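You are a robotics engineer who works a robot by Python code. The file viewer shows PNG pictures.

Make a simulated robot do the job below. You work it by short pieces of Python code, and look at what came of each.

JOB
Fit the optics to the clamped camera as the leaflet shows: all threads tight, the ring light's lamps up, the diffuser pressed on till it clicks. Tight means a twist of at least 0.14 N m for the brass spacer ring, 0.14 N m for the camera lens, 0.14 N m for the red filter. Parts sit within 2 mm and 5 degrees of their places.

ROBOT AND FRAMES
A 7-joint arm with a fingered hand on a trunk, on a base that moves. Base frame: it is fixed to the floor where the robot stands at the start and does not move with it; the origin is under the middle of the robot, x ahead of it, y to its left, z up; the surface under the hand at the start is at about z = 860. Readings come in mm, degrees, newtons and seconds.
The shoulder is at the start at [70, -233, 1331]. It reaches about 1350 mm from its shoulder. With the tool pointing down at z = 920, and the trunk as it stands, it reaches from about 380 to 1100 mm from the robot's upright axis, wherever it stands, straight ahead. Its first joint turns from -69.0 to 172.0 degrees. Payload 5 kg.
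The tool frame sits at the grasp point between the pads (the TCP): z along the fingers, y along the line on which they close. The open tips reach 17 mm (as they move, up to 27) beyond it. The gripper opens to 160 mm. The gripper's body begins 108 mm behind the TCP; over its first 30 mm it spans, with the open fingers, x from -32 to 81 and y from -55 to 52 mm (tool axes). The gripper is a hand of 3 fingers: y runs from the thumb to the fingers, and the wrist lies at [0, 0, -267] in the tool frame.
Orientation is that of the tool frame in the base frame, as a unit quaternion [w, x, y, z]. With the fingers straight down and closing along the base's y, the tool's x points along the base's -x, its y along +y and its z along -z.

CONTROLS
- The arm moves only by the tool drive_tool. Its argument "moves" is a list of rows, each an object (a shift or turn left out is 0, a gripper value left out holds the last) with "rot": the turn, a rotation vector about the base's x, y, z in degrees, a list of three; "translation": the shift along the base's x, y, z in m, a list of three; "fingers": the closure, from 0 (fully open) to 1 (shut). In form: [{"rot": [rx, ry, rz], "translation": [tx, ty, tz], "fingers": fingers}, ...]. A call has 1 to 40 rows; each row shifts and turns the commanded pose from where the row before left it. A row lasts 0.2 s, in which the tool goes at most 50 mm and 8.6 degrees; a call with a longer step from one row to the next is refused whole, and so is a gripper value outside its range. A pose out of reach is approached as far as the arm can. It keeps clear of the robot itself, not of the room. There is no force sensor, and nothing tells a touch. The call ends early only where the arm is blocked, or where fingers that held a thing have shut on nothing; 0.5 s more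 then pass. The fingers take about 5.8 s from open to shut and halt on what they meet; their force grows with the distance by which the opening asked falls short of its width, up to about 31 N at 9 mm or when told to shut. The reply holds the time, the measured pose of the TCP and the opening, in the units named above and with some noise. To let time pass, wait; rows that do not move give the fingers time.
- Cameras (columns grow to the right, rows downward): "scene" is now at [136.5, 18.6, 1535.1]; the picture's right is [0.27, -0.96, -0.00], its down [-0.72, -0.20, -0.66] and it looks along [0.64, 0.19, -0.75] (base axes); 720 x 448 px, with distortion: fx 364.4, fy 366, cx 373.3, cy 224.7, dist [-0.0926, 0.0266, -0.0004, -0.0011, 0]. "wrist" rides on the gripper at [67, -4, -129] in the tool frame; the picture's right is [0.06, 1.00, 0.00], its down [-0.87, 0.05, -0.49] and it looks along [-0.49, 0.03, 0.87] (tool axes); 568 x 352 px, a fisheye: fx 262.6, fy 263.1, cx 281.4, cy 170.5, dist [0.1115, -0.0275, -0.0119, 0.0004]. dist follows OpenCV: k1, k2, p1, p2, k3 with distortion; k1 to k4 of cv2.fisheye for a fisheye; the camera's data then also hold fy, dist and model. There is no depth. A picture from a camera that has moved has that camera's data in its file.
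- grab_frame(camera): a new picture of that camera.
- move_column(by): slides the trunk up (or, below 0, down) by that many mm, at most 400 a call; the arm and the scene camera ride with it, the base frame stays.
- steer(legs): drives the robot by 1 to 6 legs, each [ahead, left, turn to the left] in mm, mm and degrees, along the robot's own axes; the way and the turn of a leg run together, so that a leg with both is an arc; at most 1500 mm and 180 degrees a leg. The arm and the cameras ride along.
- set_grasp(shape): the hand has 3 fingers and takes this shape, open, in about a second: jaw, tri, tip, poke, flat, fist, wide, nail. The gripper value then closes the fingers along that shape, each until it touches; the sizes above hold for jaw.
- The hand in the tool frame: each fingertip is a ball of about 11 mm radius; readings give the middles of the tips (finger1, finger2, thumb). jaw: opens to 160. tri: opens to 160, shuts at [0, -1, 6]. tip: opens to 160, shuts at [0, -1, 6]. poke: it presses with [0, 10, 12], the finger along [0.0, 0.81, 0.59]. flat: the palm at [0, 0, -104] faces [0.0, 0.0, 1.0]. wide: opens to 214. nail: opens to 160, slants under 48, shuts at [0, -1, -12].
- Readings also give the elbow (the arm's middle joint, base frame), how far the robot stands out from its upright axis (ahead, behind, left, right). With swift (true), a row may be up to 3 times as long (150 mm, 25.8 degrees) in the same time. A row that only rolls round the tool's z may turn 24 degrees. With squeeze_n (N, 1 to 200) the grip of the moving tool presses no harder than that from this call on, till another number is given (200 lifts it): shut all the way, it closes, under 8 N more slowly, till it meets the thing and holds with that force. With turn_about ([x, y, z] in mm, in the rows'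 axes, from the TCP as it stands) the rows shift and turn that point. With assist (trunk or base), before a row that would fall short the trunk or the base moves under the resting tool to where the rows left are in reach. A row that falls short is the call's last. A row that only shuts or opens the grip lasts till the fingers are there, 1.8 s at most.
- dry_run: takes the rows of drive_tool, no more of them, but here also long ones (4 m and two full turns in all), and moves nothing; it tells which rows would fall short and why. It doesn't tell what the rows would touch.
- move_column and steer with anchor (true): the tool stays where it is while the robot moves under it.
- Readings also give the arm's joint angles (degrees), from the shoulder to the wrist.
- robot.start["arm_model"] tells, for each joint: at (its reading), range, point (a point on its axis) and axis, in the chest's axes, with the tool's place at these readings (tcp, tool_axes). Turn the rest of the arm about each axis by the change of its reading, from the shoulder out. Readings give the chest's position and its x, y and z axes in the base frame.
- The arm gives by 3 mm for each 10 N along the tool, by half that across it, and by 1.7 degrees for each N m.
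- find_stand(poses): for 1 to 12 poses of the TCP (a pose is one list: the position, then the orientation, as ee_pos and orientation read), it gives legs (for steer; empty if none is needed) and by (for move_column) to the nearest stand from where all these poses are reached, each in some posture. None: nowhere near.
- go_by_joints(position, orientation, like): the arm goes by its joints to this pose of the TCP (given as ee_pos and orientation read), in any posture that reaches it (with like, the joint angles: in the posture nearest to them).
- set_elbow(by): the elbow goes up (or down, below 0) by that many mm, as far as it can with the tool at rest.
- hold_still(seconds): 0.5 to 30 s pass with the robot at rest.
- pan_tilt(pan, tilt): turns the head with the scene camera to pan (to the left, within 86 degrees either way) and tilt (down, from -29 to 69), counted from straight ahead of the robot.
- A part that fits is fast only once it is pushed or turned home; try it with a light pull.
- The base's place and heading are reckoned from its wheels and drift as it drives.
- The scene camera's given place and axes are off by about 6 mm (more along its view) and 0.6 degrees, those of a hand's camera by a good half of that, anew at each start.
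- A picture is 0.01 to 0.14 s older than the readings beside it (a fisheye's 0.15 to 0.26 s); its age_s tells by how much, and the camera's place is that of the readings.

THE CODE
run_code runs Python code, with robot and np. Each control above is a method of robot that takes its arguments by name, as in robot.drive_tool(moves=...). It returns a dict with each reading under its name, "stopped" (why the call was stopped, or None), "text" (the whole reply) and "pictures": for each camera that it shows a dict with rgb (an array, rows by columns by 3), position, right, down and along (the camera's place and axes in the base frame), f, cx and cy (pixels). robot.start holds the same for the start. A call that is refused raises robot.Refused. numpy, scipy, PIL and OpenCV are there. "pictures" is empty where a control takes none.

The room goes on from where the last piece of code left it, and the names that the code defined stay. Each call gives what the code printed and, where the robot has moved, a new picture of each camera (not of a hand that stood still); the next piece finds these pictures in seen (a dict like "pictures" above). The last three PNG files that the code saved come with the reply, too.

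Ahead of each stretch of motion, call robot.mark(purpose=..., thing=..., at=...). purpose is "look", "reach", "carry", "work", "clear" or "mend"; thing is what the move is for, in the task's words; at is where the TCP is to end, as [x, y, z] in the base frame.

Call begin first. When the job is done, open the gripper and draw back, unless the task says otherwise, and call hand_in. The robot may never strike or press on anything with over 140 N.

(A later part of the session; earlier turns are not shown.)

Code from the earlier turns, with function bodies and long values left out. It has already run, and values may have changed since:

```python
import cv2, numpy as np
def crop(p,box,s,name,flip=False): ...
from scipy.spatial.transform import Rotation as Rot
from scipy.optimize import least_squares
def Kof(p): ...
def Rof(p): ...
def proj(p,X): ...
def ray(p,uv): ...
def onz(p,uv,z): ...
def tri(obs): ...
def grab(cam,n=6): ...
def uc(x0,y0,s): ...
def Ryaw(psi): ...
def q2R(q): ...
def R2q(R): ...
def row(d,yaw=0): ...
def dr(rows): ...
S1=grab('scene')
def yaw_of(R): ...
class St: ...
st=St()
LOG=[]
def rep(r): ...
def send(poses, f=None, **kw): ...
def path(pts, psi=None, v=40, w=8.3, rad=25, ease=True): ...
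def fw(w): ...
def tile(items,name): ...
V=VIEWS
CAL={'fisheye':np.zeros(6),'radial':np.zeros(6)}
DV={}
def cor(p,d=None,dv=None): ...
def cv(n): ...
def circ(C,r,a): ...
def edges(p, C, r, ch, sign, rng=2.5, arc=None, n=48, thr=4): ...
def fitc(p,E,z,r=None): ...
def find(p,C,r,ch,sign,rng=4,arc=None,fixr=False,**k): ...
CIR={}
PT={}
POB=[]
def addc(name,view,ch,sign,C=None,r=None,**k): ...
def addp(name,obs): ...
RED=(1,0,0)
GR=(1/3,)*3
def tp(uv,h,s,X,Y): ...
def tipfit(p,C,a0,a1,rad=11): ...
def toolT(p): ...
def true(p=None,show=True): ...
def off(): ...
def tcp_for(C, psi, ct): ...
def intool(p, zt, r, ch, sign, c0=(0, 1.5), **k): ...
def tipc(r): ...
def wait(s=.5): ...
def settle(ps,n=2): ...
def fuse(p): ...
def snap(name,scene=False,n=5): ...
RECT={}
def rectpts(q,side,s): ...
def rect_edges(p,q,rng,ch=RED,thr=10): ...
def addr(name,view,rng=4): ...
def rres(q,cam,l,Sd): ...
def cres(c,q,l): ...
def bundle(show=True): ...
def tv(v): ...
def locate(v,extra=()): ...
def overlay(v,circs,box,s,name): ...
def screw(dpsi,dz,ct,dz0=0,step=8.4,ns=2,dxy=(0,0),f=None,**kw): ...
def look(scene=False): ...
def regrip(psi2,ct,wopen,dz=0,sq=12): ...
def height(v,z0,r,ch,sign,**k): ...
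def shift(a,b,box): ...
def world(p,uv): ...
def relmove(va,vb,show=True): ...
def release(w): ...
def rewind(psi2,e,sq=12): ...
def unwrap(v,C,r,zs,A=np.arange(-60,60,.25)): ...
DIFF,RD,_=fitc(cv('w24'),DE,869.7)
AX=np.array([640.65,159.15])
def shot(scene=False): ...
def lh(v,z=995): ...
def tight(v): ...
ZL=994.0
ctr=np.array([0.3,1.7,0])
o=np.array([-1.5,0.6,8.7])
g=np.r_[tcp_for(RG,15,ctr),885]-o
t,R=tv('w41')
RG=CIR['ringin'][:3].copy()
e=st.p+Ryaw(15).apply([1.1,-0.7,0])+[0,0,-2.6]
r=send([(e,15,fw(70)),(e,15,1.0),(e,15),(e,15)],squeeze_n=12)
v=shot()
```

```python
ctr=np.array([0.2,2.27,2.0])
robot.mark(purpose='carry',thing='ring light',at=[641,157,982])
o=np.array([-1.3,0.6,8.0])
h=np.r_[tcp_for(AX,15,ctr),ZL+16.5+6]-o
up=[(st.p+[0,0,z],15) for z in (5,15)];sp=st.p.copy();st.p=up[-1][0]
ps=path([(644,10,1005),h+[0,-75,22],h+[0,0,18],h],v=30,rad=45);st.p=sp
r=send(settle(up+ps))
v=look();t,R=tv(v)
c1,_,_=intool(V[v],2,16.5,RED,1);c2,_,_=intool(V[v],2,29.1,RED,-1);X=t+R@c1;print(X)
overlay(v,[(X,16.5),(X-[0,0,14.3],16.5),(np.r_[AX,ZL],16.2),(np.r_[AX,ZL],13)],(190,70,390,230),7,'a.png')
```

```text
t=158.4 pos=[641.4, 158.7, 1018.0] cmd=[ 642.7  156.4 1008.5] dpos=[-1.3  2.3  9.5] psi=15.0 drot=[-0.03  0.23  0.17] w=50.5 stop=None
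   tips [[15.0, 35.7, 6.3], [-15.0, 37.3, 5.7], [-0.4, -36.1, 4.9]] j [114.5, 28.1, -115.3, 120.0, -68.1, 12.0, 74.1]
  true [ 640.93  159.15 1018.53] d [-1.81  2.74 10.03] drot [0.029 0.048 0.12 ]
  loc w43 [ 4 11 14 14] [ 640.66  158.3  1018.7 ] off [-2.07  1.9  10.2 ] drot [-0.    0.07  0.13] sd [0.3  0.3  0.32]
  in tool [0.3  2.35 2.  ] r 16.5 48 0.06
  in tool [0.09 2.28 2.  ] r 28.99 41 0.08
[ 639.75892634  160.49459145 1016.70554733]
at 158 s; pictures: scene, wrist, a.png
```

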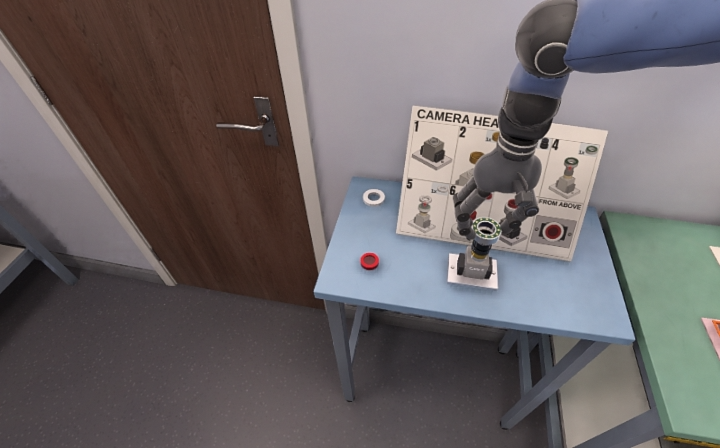

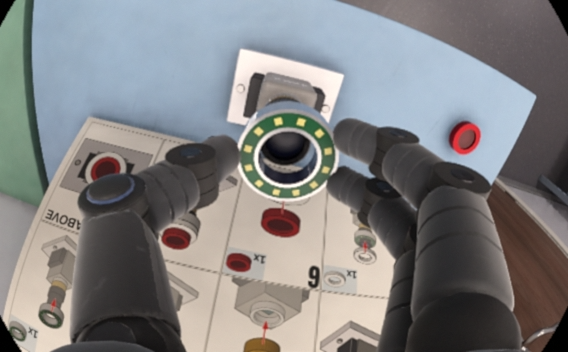

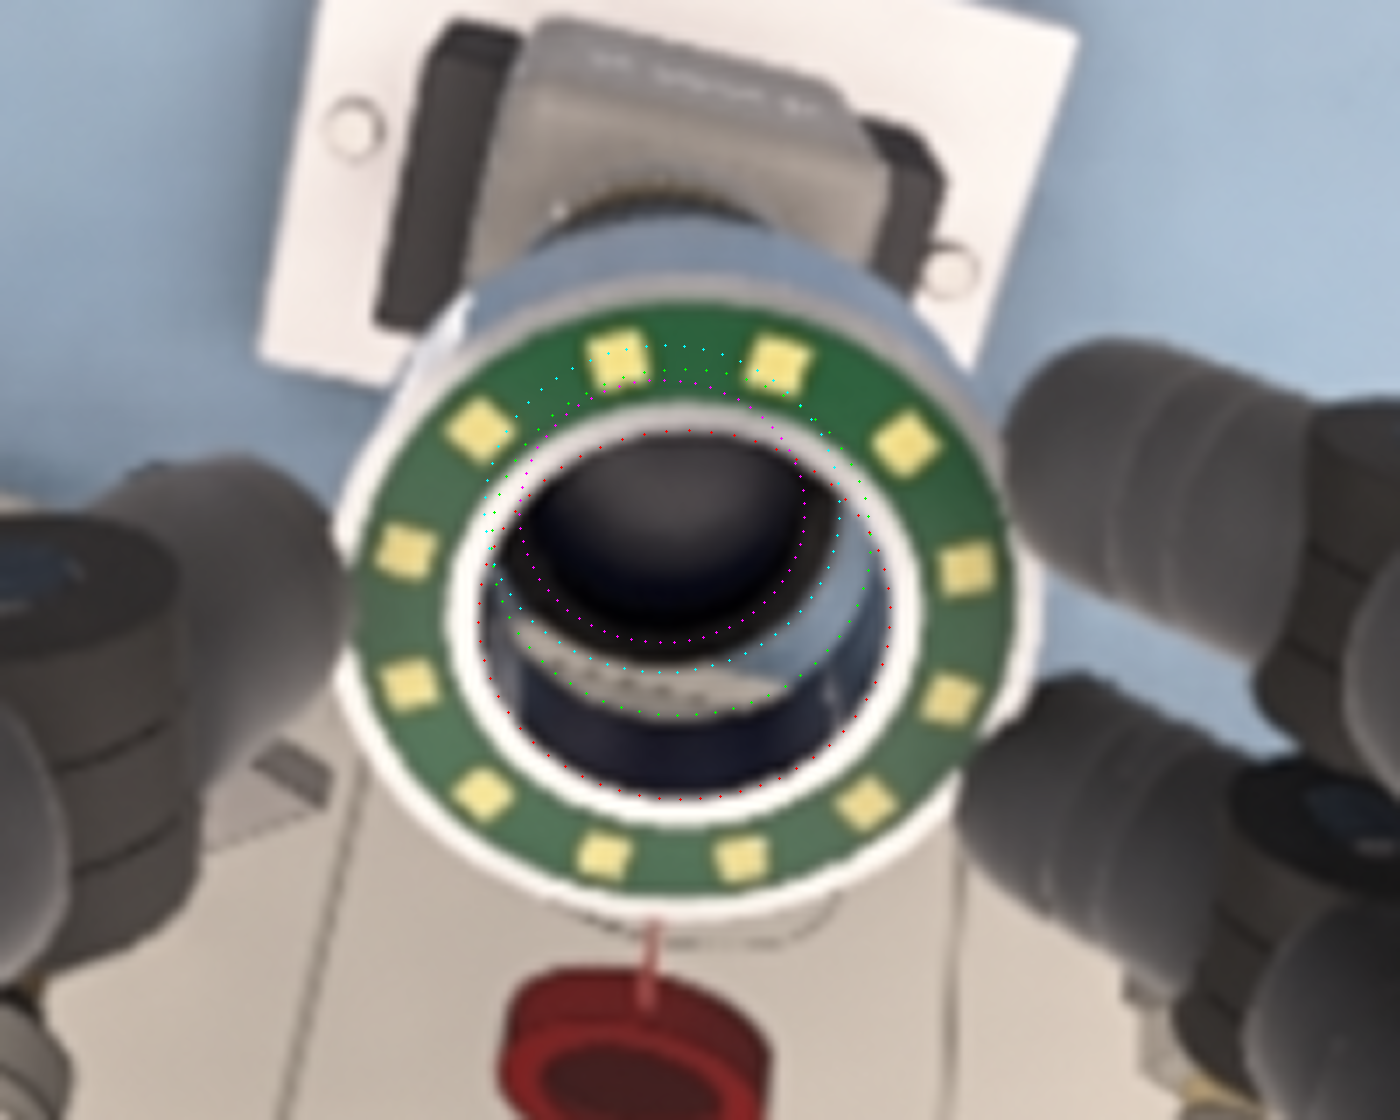

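```python
for w in ('w28','w29','w33','w34','w35','w36','w37','w39','w40','w43'):
    t_,R_=tv(w)
    E,C,rr,e=find(cv(w),np.r_[AX,993.6],16,GR,1,arc=[(115,245)],fixr=True,n=90,rng=3,thr=12)
    print(w,round(V[w]['cmd'][1]),C.round(2),(R_.T@(C-np.r_[AX,993.6])).round(2),len(E),round(e,2))
overlay('w37',[(np.r_[AX,993.6],16),(np.r_[AX,993.6],13),(np.r_[AX,965.6],19),(np.r_[AX,951.6],19)],(230,100,350,230),9,'a.png')
crop(V['w41'],(490,200,568,340),8,'b.png')
```

```text
w28 250 [639.85 156.76 993.6 ] [-2.52  0.06  0.  ] 33 0.1
w29 -70 [641.4  157.66 993.6 ] [-1.65  0.18  0.  ] 31 0.12
w33 -70 [640.94 158.58 993.6 ] [-0.63  0.07 -0.  ] 33 0.07
w34 130 [639.91 158.95 993.6 ] [-0.33  0.69  0.  ] 33 0.07
w35 60 [640.23 159.59 993.6 ] [-0.18  0.59 -0.  ] 29 0.06
w36 40 [640.85 159.37 993.6 ] [-0.3   0.03 -0.  ] 33 0.12
w37 40 [640.91 159.42 993.6 ] [-0.38  0.04 -0.  ] 31 0.13
w39 15 [640.68 159.42 993.6 ] [-0.11  0.25  0.  ] 27 0.12
w40 15 [640.69 159.29 993.6 ] [-0.08  0.12  0.  ] 28 0.12
w43 15 [640.49 159.13 993.6 ] [0.16 0.02 0.  ] 33 0.07
at 158 s; pictures: a.png, b.png
```

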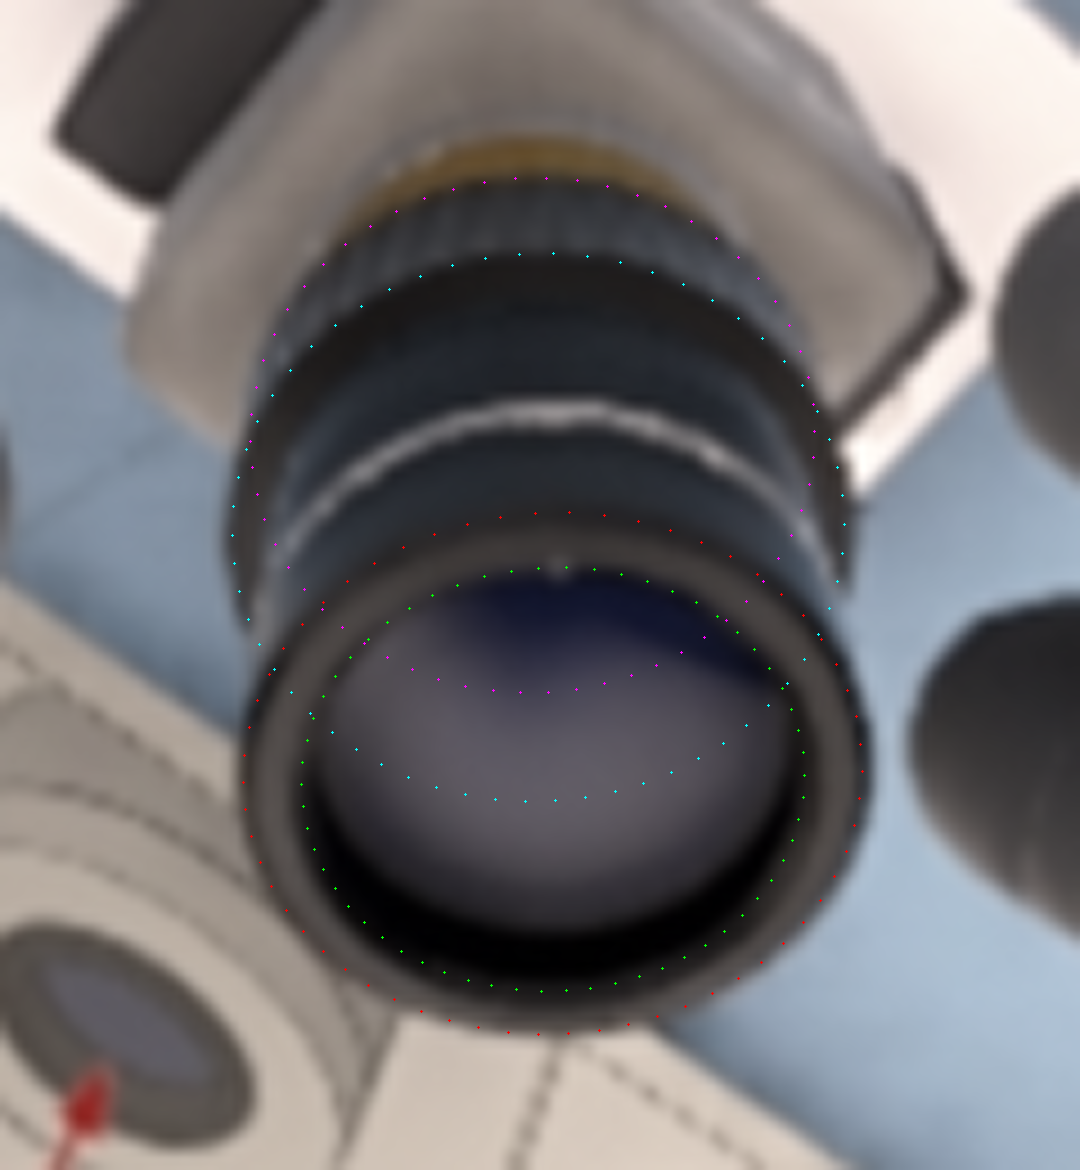

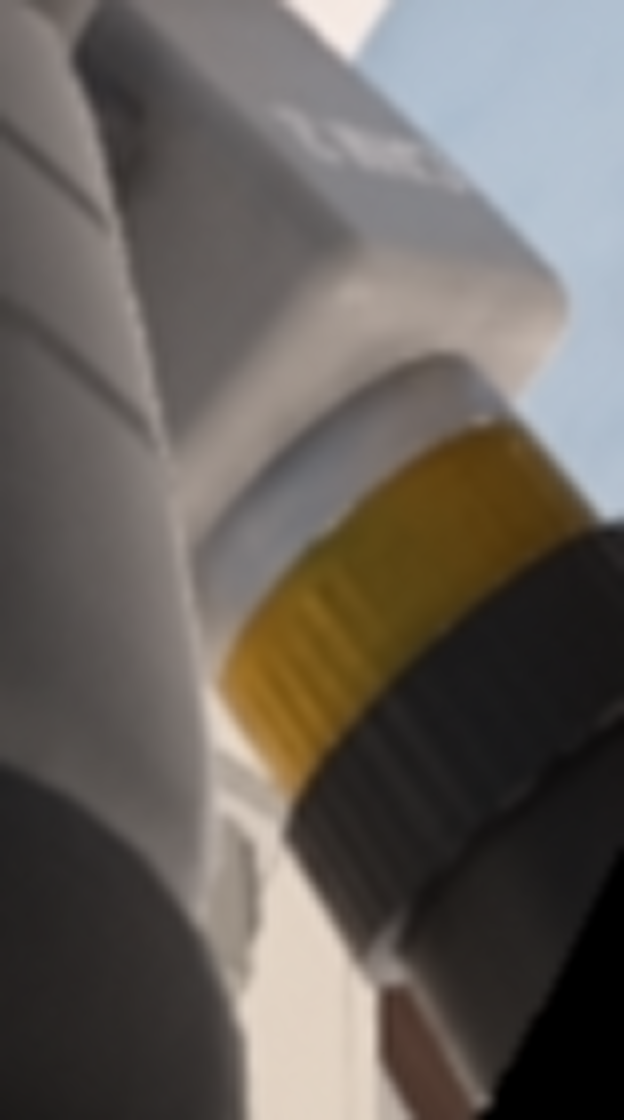

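```python
ZL=993.7
d=np.array([640.55,159.15])-(t+R@(np.array([0.22,2.32,16])))[:2];print(d)
p0=st.p+np.r_[d,0]
r=send(settle([(p0-[0,0,z],15) for z in (1.5,4,6,7.5,9,10.5,12)]))
v=look();t,R=tv(v)
c1,_,_=intool(V[v],2,16.5,RED,1);c2,_,_=intool(V[v],2,29.1,RED,-1);X=t+R@c1;print(X)
overlay(v,[(X-[0,0,14.3],16.5),(np.r_[AX,ZL],16)],(190,70,390,230),7,'a.png')
```

```text
[ 0.72384056 -1.33560154]
t=160.3 pos=[643.6, 155.5, 1007.3] cmd=[643.5 155.1 996.5] dpos=[ 0.1  0.4 10.8] psi=15.0 drot=[0.08 0.24 0.17] w=50.9 stop=None
   tips [[15.0, 35.7, 6.3], [-15.0, 37.3, 5.7], [-0.4, -36.1, 4.9]] j [113.5, 28.2, -115.8, 119.6, -67.8, 11.0, 73.5]
  true [ 643.12  156.05 1007.07] d [-0.33  0.98 10.57] drot [0.093 0.261 0.18 ]
  loc w44 [ 2 10 14 14] [ 642.34  156.37 1006.95] off [-1.11  1.3  10.45] drot [0.11 0.29 0.17] sd [0.29 0.3  0.3 ]
  in tool [0.47 2.55 2.  ] r 16.23 48 0.17
  in tool [0.48 2.5  2.  ] r 28.5 47 0.23
[ 641.21415536  158.71833834 1004.9624622 ]
at 160 s; pictures: scene, wrist, a.png
```

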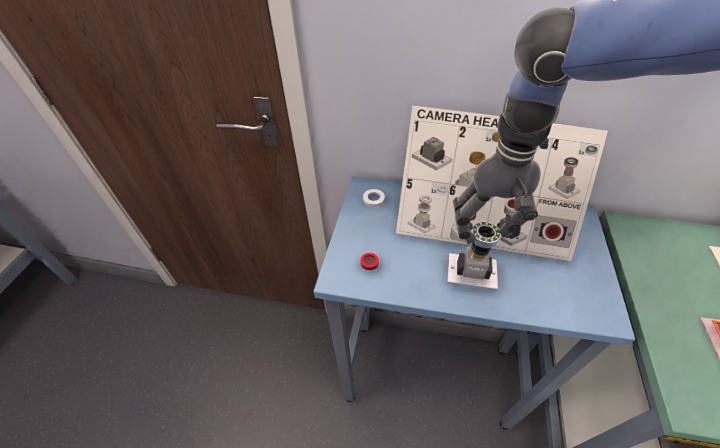

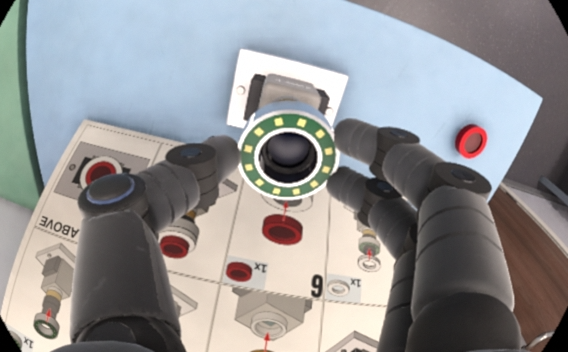

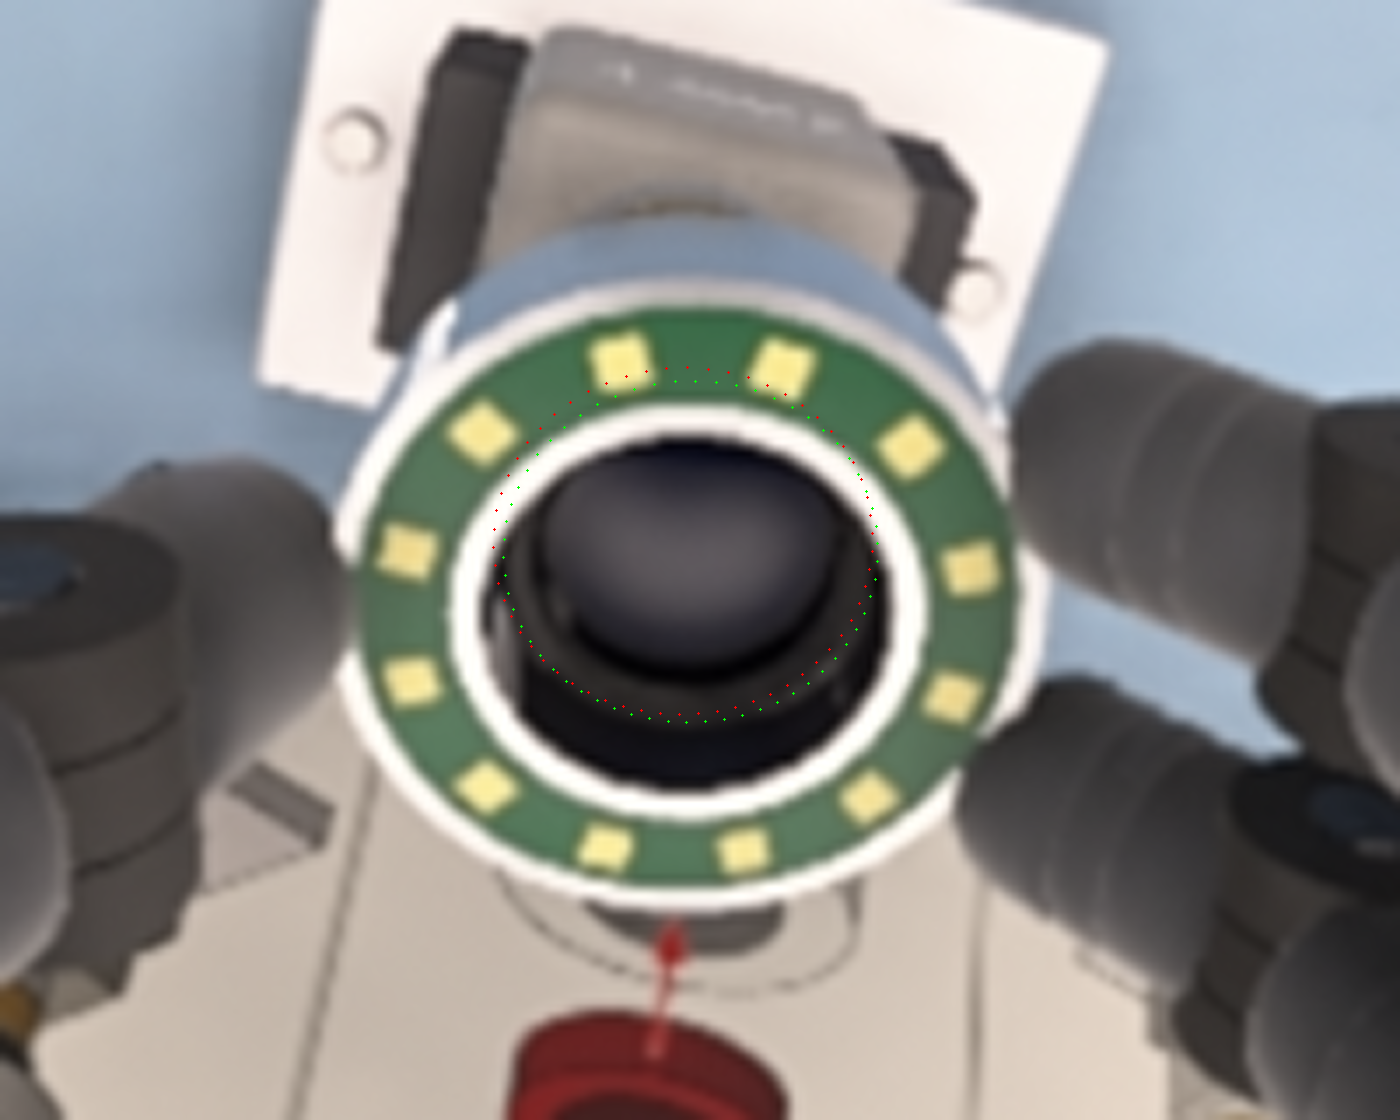

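```python
from scipy import ndimage as ndi
def lamps(p):
    im=p['rgb'].astype(float);Y=im[...,0]-im[...,2];m=np.zeros(Y.shape,bool);m[100:215,225:350]=(Y[100:215,225:350]>35)&(im[100:215,225:350,1]>150)
    L,n=ndi.label(m);out=[]
    for i in range(1,n+1):
        k=L==i
        if 15<k.sum()<130:
            k=ndi.binary_dilation(k,iterations=1);w=np.clip(im[...,0]-110,0,80)*k;out.append(ndi.center_of_mass(w)[::-1])
    out=np.array(out);c=out.mean(0);return out[np.argsort(np.arctan2(out[:,1]-c[1],out[:,0]-c[0]))]
def toolcam(p):
    t,R=toolT(p);q=cor(p);q['position']=R.T@(q['position']-t)
    for a in('right','down','along'):q[a]=R.T@q[a]
    return q
TC=toolcam(V['w42']);L0=onz(TC,lamps(V['w42']),1.5);print(len(L0),L0.mean(0))
def ringpose(v):
    u=lamps(V[v]);c=np.array([0.22,2.3,2.]);assert len(u)==12,len(u)
    s=least_squares(lambda x:(proj(TC,Rot.from_rotvec(x[:3],degrees=True).apply(L0-c)+c+x[3:])-u).ravel(),np.zeros(6))
    t,R=tv(v);b=c+s.x[3:]+Rot.from_rotvec(s.x[:3],degrees=True).apply([0,0,14.3])
    print(v,'ring rot(tool)',s.x[:3].round(2),'shift',s.x[3:].round(2),'rms',s.fun.std().round(2),'bottom centre',(t+R@b).round(2));return s.x
ringpose('w43');ringpose('w44')
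```

```text
12 [0.31562453 2.28411262 1.5       ]
w43 ring rot(tool) [ 0.1  -0.09  0.02] shift [-0.06  0.06  0.1 ] rms 0.04 bottom centre [ 639.9   160.52 1002.3 ]
w44 ring rot(tool) [0.17 2.77 0.08] shift [ 0.21  0.27 -0.18] rms 0.07 bottom centre [640.51 158.55 990.86]
at 160 s; pictures: none, as the robot has not moved
```

```python
p0=st.p+[-0.75,0.4,0]
r=send(settle([(p0-[0,0,z],15) for z in (0,1,3,5,7,9)]))
v=look();ringpose(v)
overlay(v,[(np.r_[AX,ZL],16)],(190,70,390,230),7,'a.png')
```

```text
t=162.2 pos=[642.2, 155.6, 996.3] cmd=[642.7 155.5 987.5] dpos=[-0.5  0.1  8.8] psi=15.0 drot=[0.08 0.24 0.17] w=50.9 stop=None
   tips [[15.0, 35.7, 6.3], [-15.0, 37.3, 5.7], [-0.4, -36.1, 4.9]] j [112.7, 28.2, -116.0, 119.8, -67.6, 10.0, 73.7]
  true [641.32 156.25 996.46] d [-1.39  0.77  8.96] drot [0.006 0.075 0.256]
  loc w45 [ 2  8 14 14] [641.22 156.47 997.84] off [-1.49  1.   10.34] drot [0.03 0.07 0.22] sd [0.27 0.29 0.33]
w45 ring rot(tool) [ 0.04  0.75 -0.08] shift [ 0.02  0.19 -0.01] rms 0.05 bottom centre [640.14 158.76 981.55]
at 162 s; pictures: scene, wrist, a.png
```

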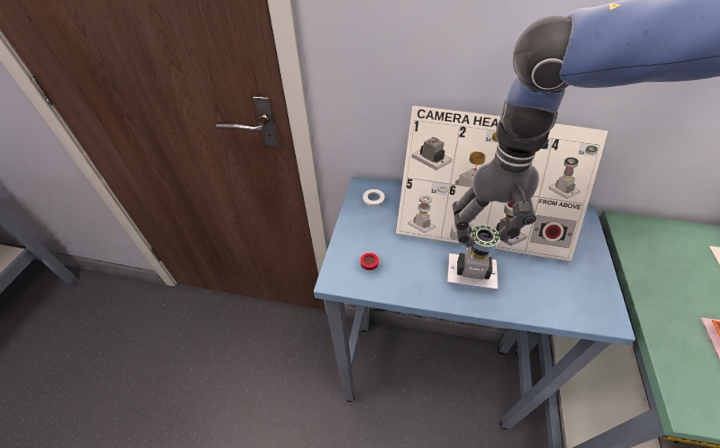

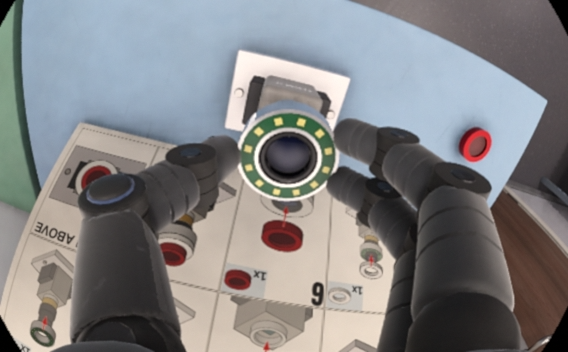

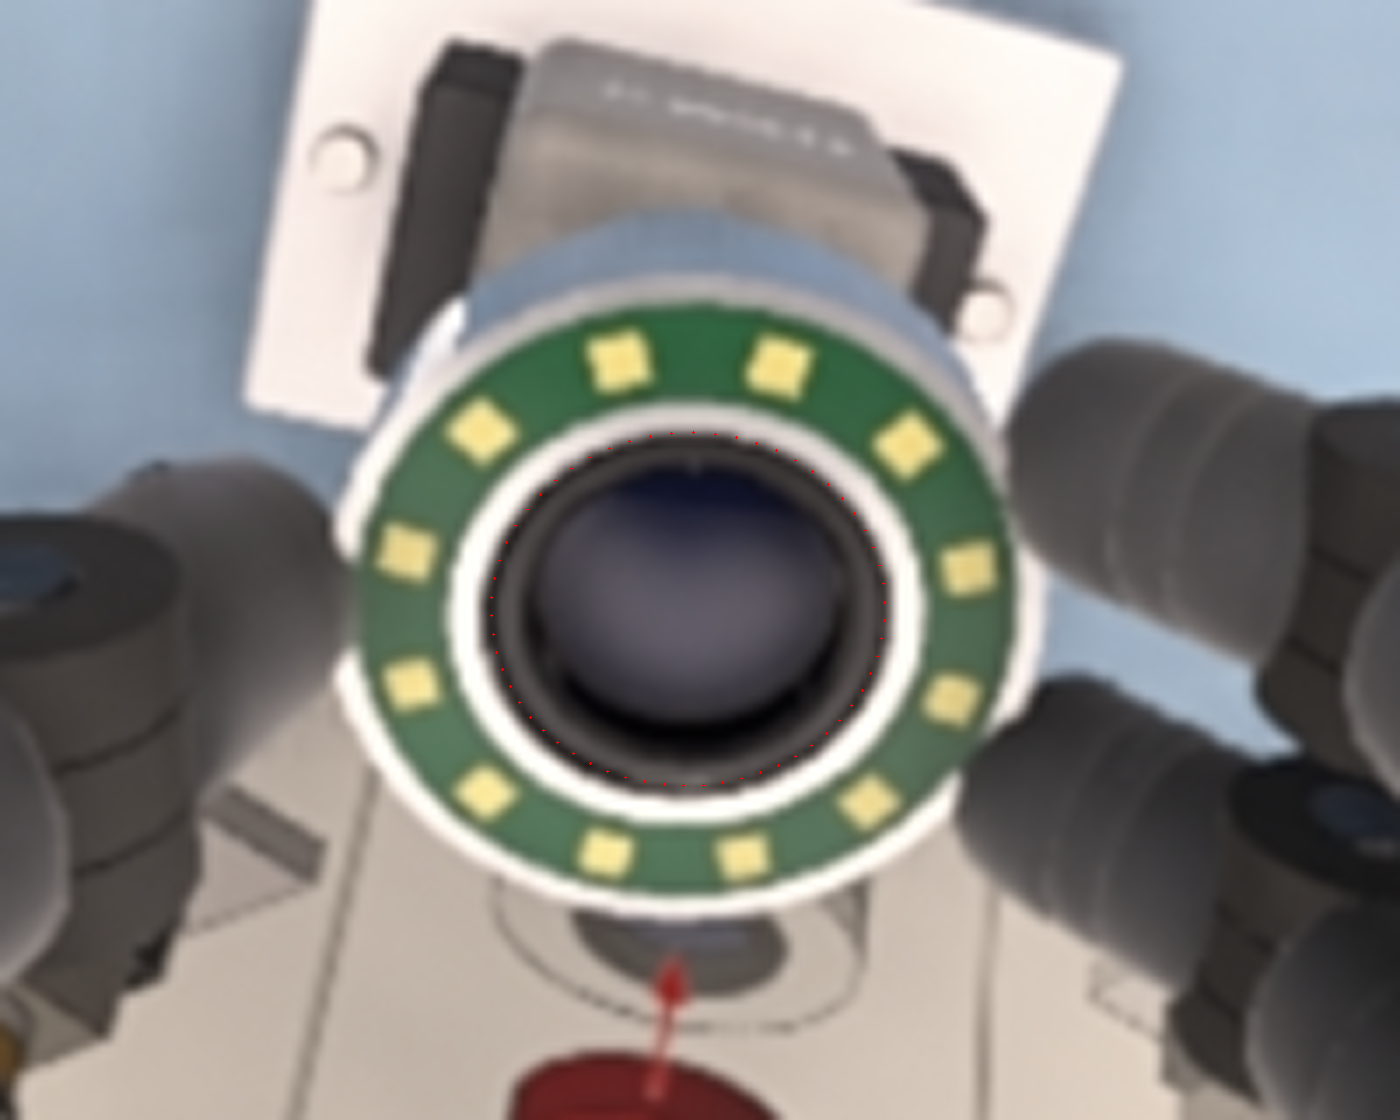

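```python
p0=st.p+[0.15,0.2,0]
r=send(settle([(p0-[0,0,z],15) for z in (2,5,8,11,13,14.5,15.8,16.8)]))
v=look();ringpose(v)
overlay(v,[(np.r_[AX,ZL],16)],(190,70,390,230),7,'a.png')
```

```text
t=164.3 pos=[642.4, 155.9, 983.0] cmd=[642.9 155.7 970.7] dpos=[-0.5  0.2 12.3] psi=15.0 drot=[0.08 0.24 0.17] w=51.0 stop=None
   tips [[14.9, 36.5, 5.8], [-15.0, 37.3, 5.7], [-0.4, -35.3, 3.3]] j [111.7, 28.0, -116.8, 119.3, -66.8, 8.9, 73.3]
  true [641.58 155.84 983.01] d [-1.28  0.16 12.31] drot [0.108 0.118 0.213]
  loc w46 [ 1  7 14 14] [641.66 156.01 984.19] off [-1.2   0.34 13.49] drot [0.12 0.11 0.2 ] sd [0.26 0.28 0.31]
Traceback (most recent call last):
  File "code62", line 4, in <module>
    v=look();ringpose(v)
             ~~~~~~~~^^^
  File "code60", line 17, in ringpose
    u=lamps(V[v]);c=np.array([0.22,2.3,2.]);assert len(u)==12,len(u)
                                                   ^^^^^^^^^^
AssertionError: 11
at 164 s; pictures: scene, wrist
```

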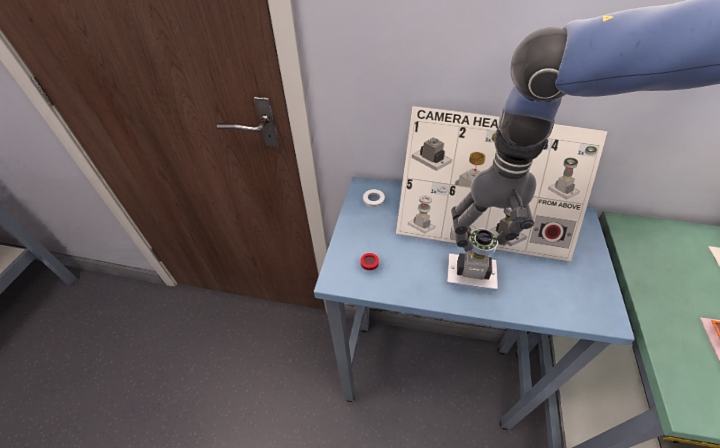

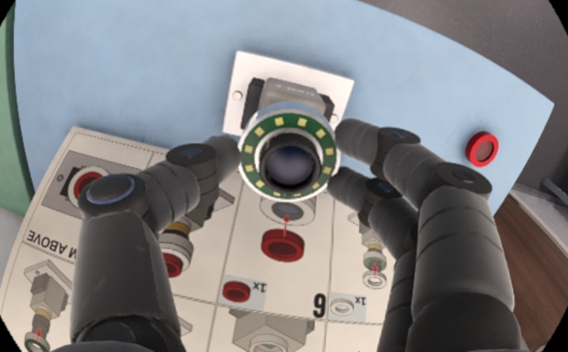

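```python
def ringpose(v):
    u=lamps(V[v]);c=np.array([0.22,2.3,2.]);u0=proj(TC,L0);k=np.linalg.norm(u[:,None]-u0[None],axis=2).argmin(1);m=L0[k,0]>-19 if len(u)<12 else np.ones(len(u),bool);u=u[m];LL_=L0[k[m]]
    s=least_squares(lambda x:(proj(TC,Rot.from_rotvec(x[:3],degrees=True).apply(LL_-c)+c+x[3:])-u).ravel(),np.zeros(6),loss='soft_l1',f_scale=.15)
    t,R=tv(v);b=c+s.x[3:]+Rot.from_rotvec(s.x[:3],degrees=True).apply([0,0,14.3])
    print(v,len(u),'ring rot(tool)',s.x[:3].round(2),'shift',s.x[3:].round(2),'rms',s.fun.std().round(2),'bottom centre',(t+R@b).round(2));return s.x
ringpose('w46');relmove('w45','w46')
for l in LOG[-4:]: print(l[2]['chest position'],l[2]['chest axes'][2],l[2]['trunk travel left (down, up)'])
overlay('w46',[(np.r_[AX,ZL],16),(np.r_[AX,979.7],29),(np.r_[AX,965.6],29)],(190,70,390,230),7,'a.png')
crop(V['w10'],(370,70,500,190),8,'b.png')
crop(V['w6'],(400,60,530,170),8,'c.png')
```

```text
w46 10 ring rot(tool) [-0.43 -0.25 -0.3 ] shift [ 0.57  0.6  -1.57] rms 0.14 bottom centre [640.14 158.75 969.47]
  move w45->w46: rot [ 0.071 -0.008 -0.009] shift [  0.52  -0.34 -13.98] n 45 res 0.093
[7.6, 236.8, 1330.9] [0.0045, -0.003, 1.0] [-722.0, 218.0]
[7.2, 236.7, 1330.9] [0.0042, -0.003, 1.0] [-722.0, 218.0]
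[7.7, 236.7, 1330.9] [0.0045, -0.0031, 1.0] [-722.0, 218.0]
[3.4, 236.8, 1332.0] [0.0034, -0.0031, 1.0] [-722.0, 218.0]
at 164 s; pictures: a.png, b.png, c.png
```

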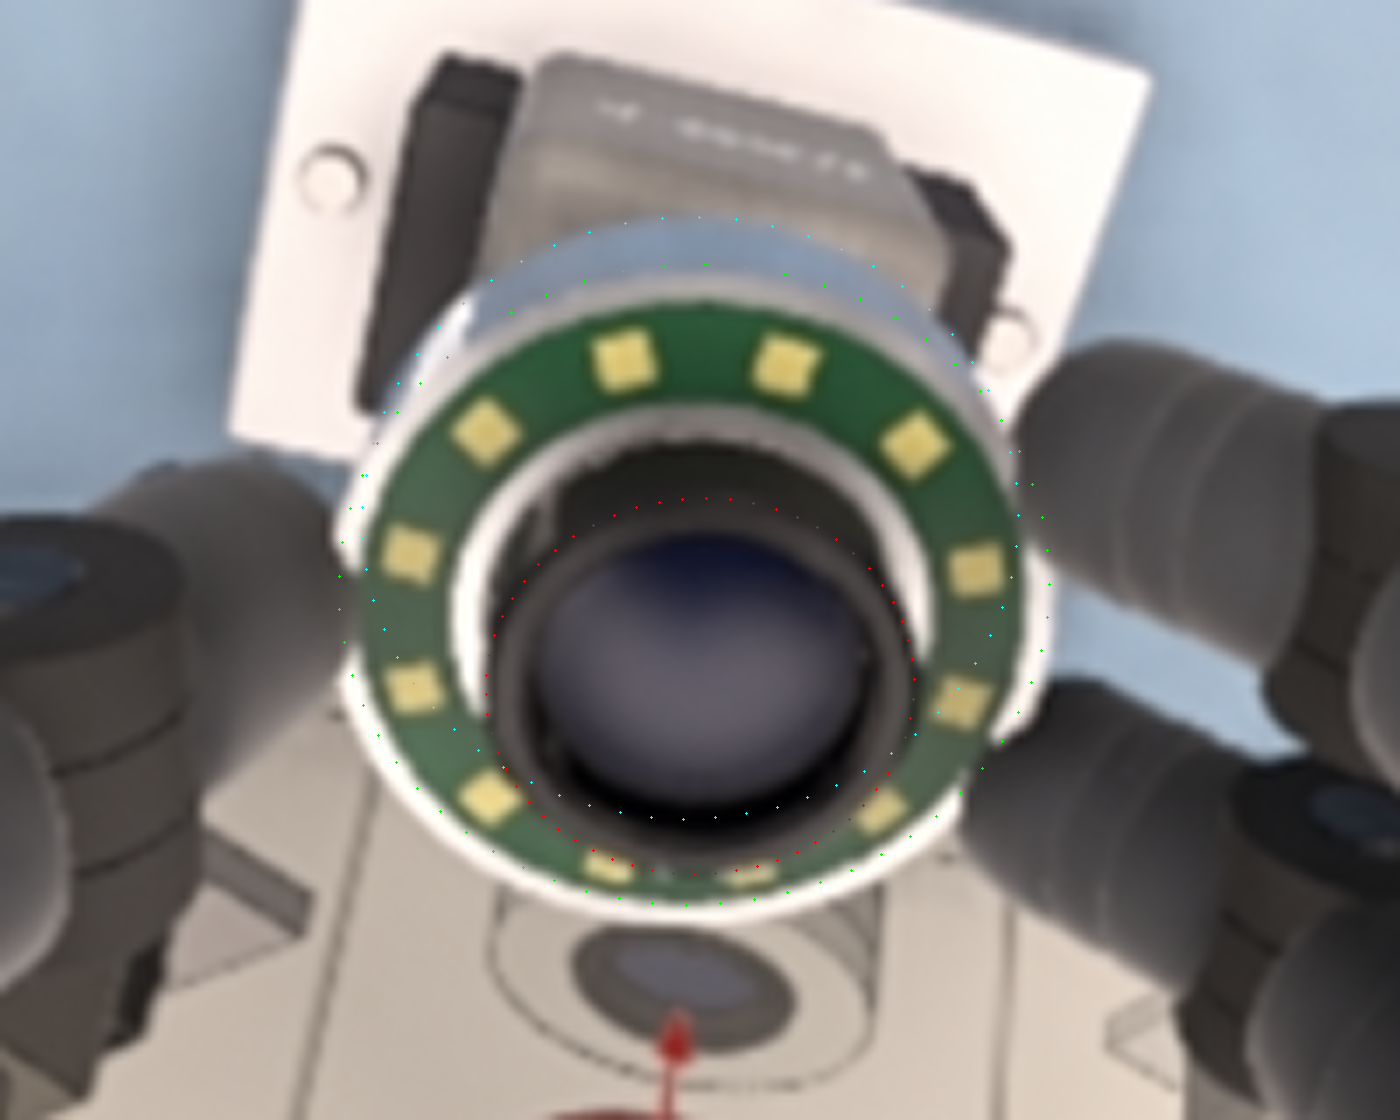

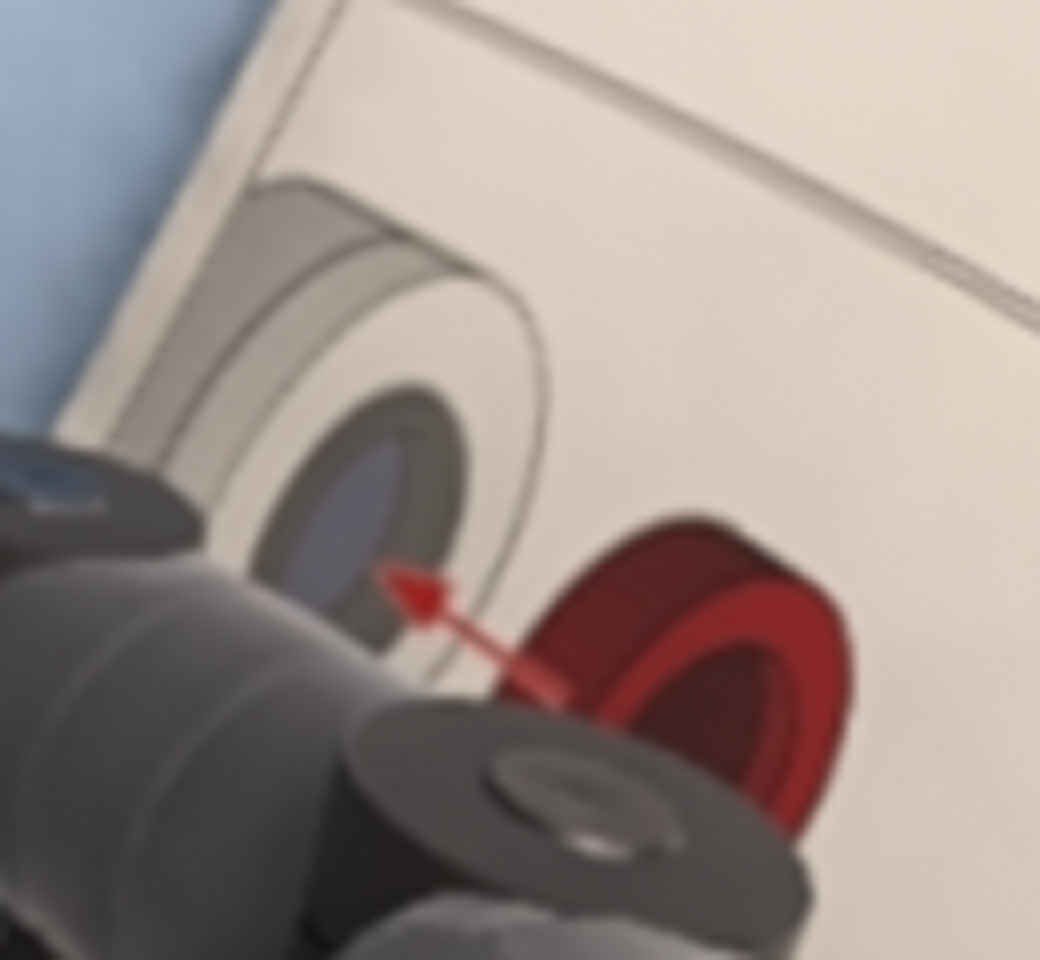

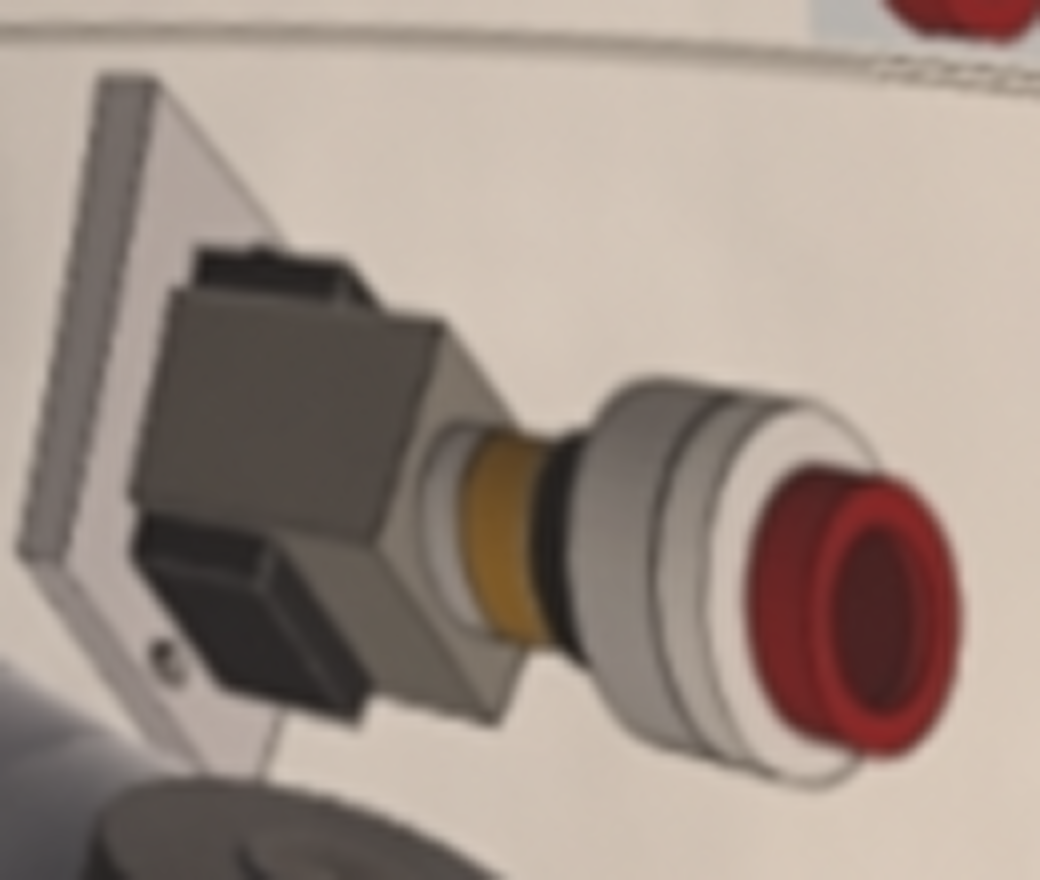

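```python
robot.mark(purpose='clear',thing='ring light',at=[641,157,1025])
e=st.p+[0,0,2.5]
r=send([(e,15),(e,15,fw(72))])
v=look(True);ringpose(v);height(v,983,29.1,RED,-1)
print('wall foot',onz(S1,[(176,286),(318,308),(420,331),(460,340),(525,356),(85,270),(160,285)],0))
a=uc(0,0,2.5);print('back edge',onz(cv('w24'),[a(1288,98),a(1262,235),a(1212,425)],861.6))
print('leaf left edge',world(cv('w24'),[a(768,478),a(980,680)]))
E,C,rr,e_=find(cv('w25'),DIFF,29.3,RED,-1,arc=[(170,290)],fixr=True);print(C,len(E))
overlay('w25',[(DIFF,29.2),(DIFF,16.5),(DIFF-[0,0,8],16.5),(DIFF-[0,0,8],29.2)],(435,95,530,190),11,'a.png')
overlay('w24',[(DIFF,29.2),(DIFF,16.5),(DIFF-[0,0,8],16.5),(DIFF-[0,0,8],29.2)],(395,70,480,160),11,'b.png')
crop(V['w24_s'],(280,0,640,400),3,'c.png')
```

```text
t=165.6 pos=[642.3, 156.6, 981.5] cmd=[642.9 155.7 973.2] dpos=[-0.6  0.9  8.3] psi=15.0 drot=[0.1  0.13 0.17] w=71.2 stop=None
   tips [[14.2, 47.5, 6.3], [-15.2, 45.8, 5.9], [-0.3, -47.0, 5.6]] j [111.7, 27.9, -116.9, 119.4, -66.8, 8.6, 73.4]
  true [641.95 156.29 981.4 ] d [-0.91  0.62  8.2 ] drot [0.013 0.096 0.24 ]
  loc w47 [ 2 10 14 14] [642.49 155.83 982.18] off [-0.36  0.15  8.98] drot [0.   0.08 0.2 ] sd [0.28 0.27 0.27]
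w47 10 ring rot(tool) [-0.43 -0.11 -0.18] shift [ 1.64  1.06 -4.1 ] rms 0.18 bottom centre [639.8  158.69 969.98]
w47 psi 15 tcp z 982.18 top z, r [982.54  29.25] free [640.53 158.83 983.  ] 43
wall foot [[ 786.81849016 1482.53233192    0.        ]
 [ 875.61352847  744.56837018    0.        ]
 [ 890.79196302  258.14073817    0.        ]
 [ 894.70489269   77.01578709    0.        ]
 [ 892.56466737 -210.03843863    0.        ]
 [ 726.00648256 2033.65219938    0.        ]
 [ 767.64272063 1567.57331689   -0.        ]]
back edge [[888.99185166 521.13000416 861.6       ]
 [892.73927254 467.35504771 861.6       ]
 [902.60026231 383.73254712 861.6       ]]
leaf left edge [[708.11740652 351.90364646 868.50688315]
 [765.90217204 342.5595004  956.33297105]]
[817.22074852 435.92656433 869.7       ] 17
at 166 s; pictures: scene, wrist, a.png, b.png, c.png
```

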